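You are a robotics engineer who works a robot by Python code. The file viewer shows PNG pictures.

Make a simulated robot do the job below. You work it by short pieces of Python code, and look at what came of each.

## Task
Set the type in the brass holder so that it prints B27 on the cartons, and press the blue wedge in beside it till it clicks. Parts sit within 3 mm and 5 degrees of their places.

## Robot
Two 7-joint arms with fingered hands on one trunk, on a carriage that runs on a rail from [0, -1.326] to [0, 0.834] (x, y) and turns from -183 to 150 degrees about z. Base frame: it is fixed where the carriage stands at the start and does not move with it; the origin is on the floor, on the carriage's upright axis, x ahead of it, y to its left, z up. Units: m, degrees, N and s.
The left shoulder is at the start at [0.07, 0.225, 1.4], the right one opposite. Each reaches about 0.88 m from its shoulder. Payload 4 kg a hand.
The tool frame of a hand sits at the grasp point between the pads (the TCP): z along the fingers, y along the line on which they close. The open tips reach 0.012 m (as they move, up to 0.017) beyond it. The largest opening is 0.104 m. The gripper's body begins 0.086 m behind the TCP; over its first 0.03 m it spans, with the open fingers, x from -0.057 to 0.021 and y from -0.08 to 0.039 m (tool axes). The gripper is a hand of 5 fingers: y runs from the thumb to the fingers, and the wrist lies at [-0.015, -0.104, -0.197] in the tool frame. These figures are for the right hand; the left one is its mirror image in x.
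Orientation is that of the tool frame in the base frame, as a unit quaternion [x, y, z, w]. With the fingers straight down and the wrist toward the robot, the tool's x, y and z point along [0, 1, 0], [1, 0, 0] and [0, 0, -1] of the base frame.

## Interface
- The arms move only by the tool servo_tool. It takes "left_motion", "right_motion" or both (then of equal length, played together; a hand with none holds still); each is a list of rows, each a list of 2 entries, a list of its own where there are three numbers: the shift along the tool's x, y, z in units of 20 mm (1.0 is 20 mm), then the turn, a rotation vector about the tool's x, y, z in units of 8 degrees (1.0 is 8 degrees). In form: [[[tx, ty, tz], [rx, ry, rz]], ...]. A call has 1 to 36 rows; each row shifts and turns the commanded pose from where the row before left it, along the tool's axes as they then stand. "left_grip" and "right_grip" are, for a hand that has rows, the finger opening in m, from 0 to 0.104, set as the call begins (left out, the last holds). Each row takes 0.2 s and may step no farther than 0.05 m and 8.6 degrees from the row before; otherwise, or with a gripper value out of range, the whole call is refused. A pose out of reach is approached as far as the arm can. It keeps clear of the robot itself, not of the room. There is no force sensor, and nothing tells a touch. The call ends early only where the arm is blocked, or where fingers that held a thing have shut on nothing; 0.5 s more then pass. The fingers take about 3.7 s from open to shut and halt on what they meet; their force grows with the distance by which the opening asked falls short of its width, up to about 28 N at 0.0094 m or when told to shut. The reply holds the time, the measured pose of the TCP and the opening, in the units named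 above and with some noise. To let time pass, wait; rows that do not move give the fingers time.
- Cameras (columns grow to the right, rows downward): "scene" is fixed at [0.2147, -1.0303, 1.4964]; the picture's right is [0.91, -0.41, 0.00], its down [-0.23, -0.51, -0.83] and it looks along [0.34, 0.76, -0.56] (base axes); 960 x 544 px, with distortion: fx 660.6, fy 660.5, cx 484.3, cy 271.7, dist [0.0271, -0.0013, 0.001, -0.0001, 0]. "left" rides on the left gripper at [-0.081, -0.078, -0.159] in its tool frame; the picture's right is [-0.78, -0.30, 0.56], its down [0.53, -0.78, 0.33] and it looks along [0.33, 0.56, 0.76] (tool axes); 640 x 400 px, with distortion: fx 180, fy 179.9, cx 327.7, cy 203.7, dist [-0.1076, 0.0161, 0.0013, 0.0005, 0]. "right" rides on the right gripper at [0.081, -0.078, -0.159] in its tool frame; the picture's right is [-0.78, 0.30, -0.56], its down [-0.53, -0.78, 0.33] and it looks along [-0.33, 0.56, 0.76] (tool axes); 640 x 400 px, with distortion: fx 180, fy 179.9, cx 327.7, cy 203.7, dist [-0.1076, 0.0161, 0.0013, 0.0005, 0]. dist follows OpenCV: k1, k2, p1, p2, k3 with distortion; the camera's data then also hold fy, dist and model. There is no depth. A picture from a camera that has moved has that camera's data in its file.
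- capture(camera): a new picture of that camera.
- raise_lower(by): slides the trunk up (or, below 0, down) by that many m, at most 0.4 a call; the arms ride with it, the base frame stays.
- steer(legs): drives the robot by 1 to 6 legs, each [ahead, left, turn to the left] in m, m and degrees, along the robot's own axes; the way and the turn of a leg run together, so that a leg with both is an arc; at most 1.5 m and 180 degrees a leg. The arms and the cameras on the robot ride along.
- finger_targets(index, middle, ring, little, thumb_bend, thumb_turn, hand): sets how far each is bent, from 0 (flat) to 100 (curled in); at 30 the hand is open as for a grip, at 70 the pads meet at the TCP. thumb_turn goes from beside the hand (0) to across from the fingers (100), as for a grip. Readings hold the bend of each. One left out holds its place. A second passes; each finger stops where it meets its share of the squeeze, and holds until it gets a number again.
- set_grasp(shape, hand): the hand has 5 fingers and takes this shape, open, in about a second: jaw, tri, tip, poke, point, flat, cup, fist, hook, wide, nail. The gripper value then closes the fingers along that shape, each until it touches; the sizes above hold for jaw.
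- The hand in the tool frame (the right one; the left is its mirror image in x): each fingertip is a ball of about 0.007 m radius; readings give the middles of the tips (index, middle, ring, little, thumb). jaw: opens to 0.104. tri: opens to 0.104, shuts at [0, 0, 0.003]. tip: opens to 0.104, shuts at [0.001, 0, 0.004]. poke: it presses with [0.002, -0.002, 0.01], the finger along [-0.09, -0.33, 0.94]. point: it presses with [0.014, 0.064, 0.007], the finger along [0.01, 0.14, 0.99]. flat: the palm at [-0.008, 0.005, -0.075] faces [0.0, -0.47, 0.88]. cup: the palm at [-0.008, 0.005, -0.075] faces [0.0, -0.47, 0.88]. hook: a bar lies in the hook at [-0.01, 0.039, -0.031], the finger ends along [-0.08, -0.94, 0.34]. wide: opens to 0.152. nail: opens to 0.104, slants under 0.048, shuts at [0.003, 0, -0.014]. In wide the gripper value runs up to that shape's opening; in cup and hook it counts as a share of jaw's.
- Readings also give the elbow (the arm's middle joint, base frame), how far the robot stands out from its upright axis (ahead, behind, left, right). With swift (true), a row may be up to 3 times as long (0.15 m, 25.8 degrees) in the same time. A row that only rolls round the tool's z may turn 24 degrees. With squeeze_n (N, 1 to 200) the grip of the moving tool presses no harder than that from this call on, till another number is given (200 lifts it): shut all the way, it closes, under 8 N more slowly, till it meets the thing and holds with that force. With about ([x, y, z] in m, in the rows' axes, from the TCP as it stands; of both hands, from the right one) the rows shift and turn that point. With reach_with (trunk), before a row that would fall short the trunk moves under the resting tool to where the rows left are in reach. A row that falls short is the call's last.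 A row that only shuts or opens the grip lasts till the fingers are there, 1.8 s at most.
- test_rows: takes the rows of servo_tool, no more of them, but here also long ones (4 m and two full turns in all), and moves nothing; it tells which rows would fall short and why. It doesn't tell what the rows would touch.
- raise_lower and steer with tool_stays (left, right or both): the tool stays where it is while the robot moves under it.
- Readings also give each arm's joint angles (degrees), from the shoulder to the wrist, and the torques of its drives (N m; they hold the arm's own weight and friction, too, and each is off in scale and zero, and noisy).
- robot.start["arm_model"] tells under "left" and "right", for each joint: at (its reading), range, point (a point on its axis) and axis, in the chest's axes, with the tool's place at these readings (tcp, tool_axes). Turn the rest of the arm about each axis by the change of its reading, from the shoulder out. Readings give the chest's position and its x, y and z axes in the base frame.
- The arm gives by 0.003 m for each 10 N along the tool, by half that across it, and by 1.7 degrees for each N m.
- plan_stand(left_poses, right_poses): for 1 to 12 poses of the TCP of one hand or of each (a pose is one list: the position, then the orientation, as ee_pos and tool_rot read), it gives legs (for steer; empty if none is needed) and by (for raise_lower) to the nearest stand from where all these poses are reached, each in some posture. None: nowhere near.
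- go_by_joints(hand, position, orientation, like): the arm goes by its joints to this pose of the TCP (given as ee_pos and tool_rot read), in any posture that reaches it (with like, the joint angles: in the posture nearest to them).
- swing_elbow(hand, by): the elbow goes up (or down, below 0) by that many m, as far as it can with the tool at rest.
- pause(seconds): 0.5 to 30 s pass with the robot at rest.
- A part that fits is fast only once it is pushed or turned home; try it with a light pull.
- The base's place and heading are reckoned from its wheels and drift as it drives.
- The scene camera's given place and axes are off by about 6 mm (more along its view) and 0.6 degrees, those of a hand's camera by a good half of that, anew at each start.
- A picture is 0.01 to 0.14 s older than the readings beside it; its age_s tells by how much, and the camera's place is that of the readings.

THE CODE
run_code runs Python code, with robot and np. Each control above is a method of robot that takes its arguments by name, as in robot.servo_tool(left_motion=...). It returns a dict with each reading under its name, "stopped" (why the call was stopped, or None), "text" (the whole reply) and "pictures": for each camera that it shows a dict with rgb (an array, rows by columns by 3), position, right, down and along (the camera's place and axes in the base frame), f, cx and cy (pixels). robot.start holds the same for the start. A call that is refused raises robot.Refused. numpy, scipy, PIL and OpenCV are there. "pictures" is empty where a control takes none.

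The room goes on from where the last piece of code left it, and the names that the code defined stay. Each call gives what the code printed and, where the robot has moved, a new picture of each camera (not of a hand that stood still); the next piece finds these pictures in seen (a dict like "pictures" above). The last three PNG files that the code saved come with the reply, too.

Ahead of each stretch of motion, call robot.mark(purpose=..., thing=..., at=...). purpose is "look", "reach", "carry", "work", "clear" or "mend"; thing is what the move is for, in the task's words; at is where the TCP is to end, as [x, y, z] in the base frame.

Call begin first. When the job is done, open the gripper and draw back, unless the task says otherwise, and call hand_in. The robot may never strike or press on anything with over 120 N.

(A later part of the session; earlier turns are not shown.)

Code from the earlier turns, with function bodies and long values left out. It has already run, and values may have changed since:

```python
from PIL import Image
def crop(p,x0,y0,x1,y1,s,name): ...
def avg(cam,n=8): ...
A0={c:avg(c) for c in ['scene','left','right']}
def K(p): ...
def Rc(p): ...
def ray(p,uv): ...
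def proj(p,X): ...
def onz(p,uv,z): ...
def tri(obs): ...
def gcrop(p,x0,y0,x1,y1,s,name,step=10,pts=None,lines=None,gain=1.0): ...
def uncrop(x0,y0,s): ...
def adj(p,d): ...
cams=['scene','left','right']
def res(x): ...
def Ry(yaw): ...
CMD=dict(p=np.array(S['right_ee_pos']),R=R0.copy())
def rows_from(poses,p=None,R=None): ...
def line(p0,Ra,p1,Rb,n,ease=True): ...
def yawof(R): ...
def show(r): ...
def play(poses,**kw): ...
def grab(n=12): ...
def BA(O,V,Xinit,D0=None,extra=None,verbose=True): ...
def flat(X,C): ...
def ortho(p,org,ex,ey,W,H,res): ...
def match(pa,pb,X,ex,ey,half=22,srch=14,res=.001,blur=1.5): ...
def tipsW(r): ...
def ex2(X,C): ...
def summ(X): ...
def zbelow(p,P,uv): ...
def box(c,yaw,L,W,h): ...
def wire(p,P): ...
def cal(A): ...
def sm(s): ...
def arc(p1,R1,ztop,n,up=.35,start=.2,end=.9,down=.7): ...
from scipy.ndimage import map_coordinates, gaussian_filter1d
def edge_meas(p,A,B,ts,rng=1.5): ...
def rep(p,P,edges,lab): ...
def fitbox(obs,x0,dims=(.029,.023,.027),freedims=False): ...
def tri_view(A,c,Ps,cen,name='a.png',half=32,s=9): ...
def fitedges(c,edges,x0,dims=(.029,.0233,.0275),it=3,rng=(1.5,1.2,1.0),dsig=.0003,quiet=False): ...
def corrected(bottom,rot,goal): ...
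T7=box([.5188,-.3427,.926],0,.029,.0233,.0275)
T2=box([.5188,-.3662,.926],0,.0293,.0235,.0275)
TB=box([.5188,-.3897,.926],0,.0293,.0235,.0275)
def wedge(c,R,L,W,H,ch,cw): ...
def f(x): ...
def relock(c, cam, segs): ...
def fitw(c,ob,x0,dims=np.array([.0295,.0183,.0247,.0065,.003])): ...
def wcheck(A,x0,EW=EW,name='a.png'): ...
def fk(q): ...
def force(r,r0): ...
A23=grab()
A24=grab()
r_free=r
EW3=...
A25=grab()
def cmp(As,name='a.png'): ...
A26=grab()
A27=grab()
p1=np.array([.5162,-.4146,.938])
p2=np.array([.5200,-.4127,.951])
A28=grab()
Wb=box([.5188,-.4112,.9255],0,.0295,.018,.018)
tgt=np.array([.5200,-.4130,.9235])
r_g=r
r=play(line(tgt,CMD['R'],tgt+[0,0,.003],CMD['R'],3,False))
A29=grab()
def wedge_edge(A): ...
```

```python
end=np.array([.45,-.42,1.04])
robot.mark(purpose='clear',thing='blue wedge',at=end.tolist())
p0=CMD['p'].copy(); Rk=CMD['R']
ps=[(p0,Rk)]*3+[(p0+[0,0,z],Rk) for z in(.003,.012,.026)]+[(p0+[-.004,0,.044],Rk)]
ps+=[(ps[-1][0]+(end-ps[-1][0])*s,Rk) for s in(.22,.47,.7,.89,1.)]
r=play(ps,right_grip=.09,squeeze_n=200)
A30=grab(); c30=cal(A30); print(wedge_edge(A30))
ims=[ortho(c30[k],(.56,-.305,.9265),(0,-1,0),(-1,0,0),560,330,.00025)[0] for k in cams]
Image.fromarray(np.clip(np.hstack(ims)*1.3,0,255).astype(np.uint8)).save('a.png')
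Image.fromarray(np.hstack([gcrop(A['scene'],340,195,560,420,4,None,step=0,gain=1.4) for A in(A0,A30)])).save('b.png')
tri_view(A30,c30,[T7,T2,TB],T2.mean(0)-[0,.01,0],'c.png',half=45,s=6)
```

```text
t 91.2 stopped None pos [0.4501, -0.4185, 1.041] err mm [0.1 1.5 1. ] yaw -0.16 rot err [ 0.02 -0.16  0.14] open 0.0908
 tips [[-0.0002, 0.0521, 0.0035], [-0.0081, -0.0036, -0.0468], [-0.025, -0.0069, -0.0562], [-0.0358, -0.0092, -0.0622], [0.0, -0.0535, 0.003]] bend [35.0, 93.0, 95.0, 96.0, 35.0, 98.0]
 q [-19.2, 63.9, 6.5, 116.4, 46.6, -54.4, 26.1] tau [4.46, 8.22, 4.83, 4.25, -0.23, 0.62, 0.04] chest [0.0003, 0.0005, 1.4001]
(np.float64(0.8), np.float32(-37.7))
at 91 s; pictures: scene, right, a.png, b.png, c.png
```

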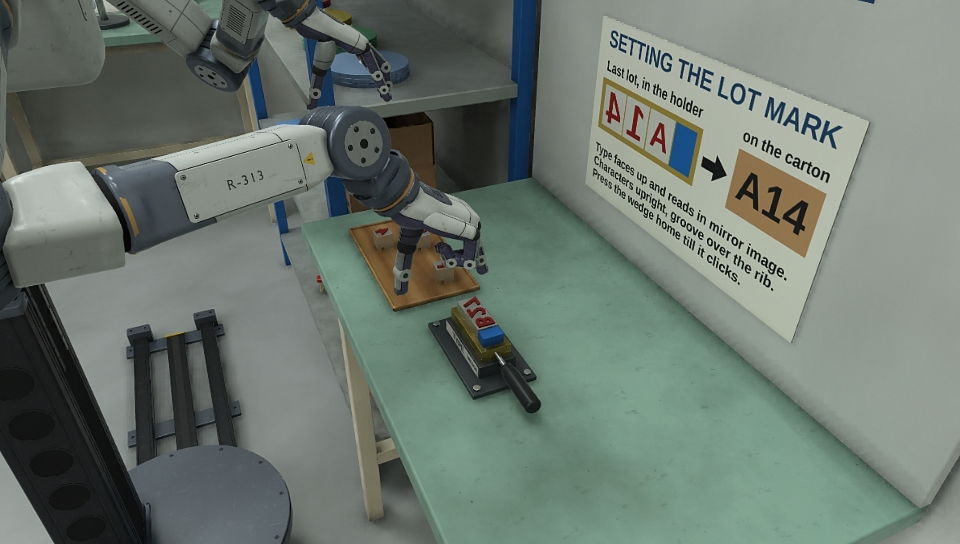

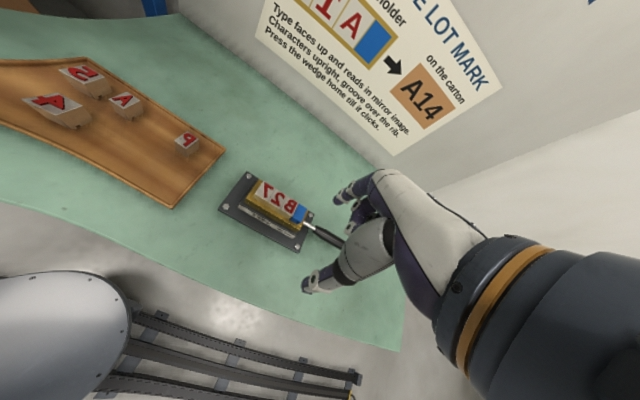

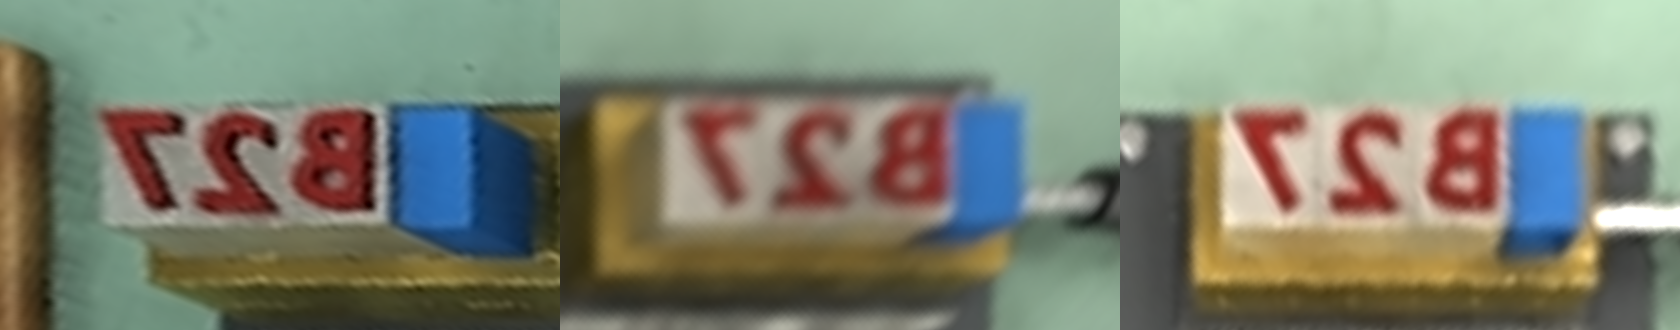

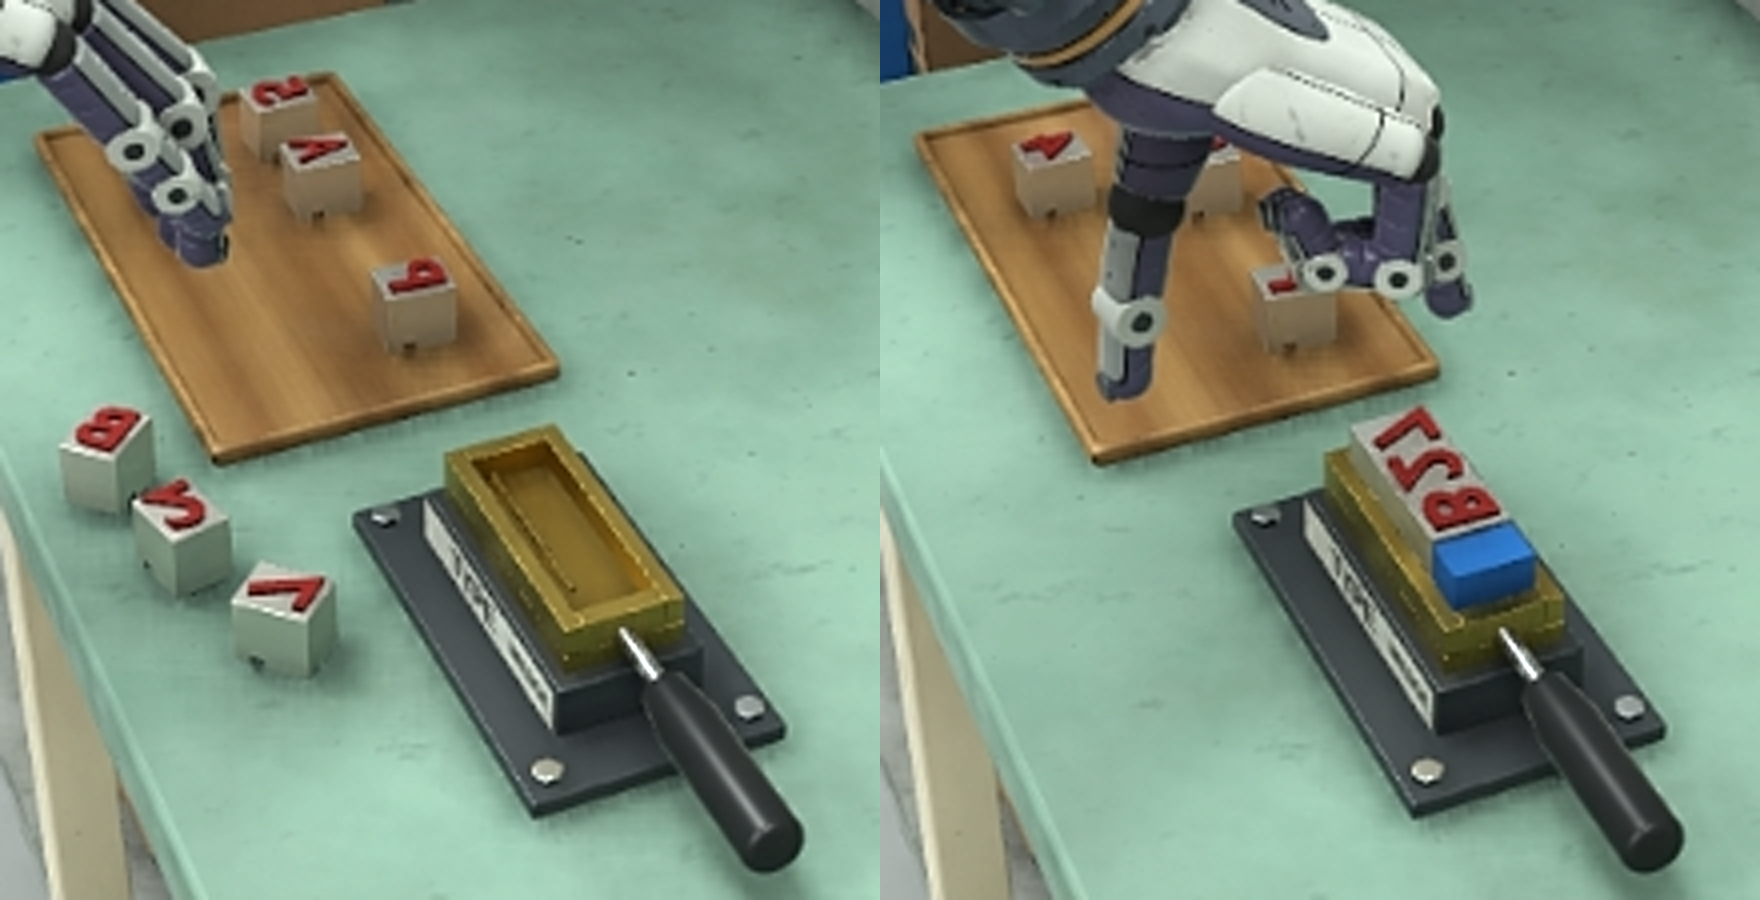

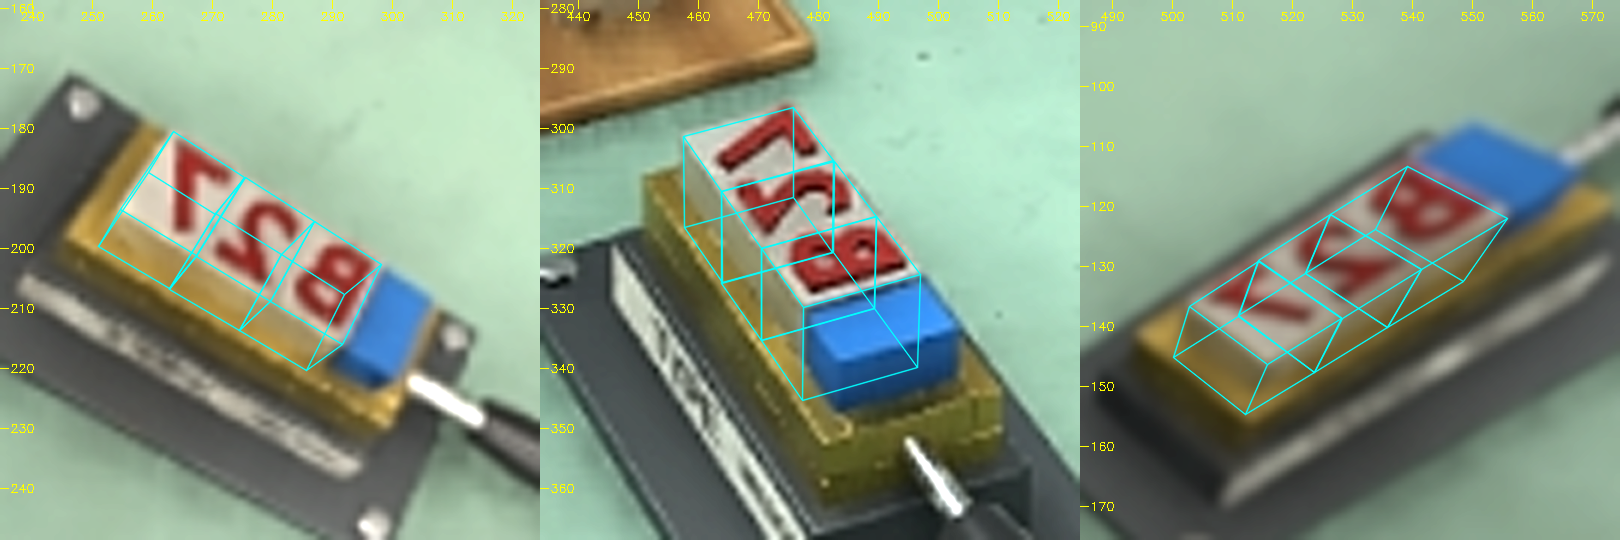

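Request:
hand_in()

```text
Handed in.
```

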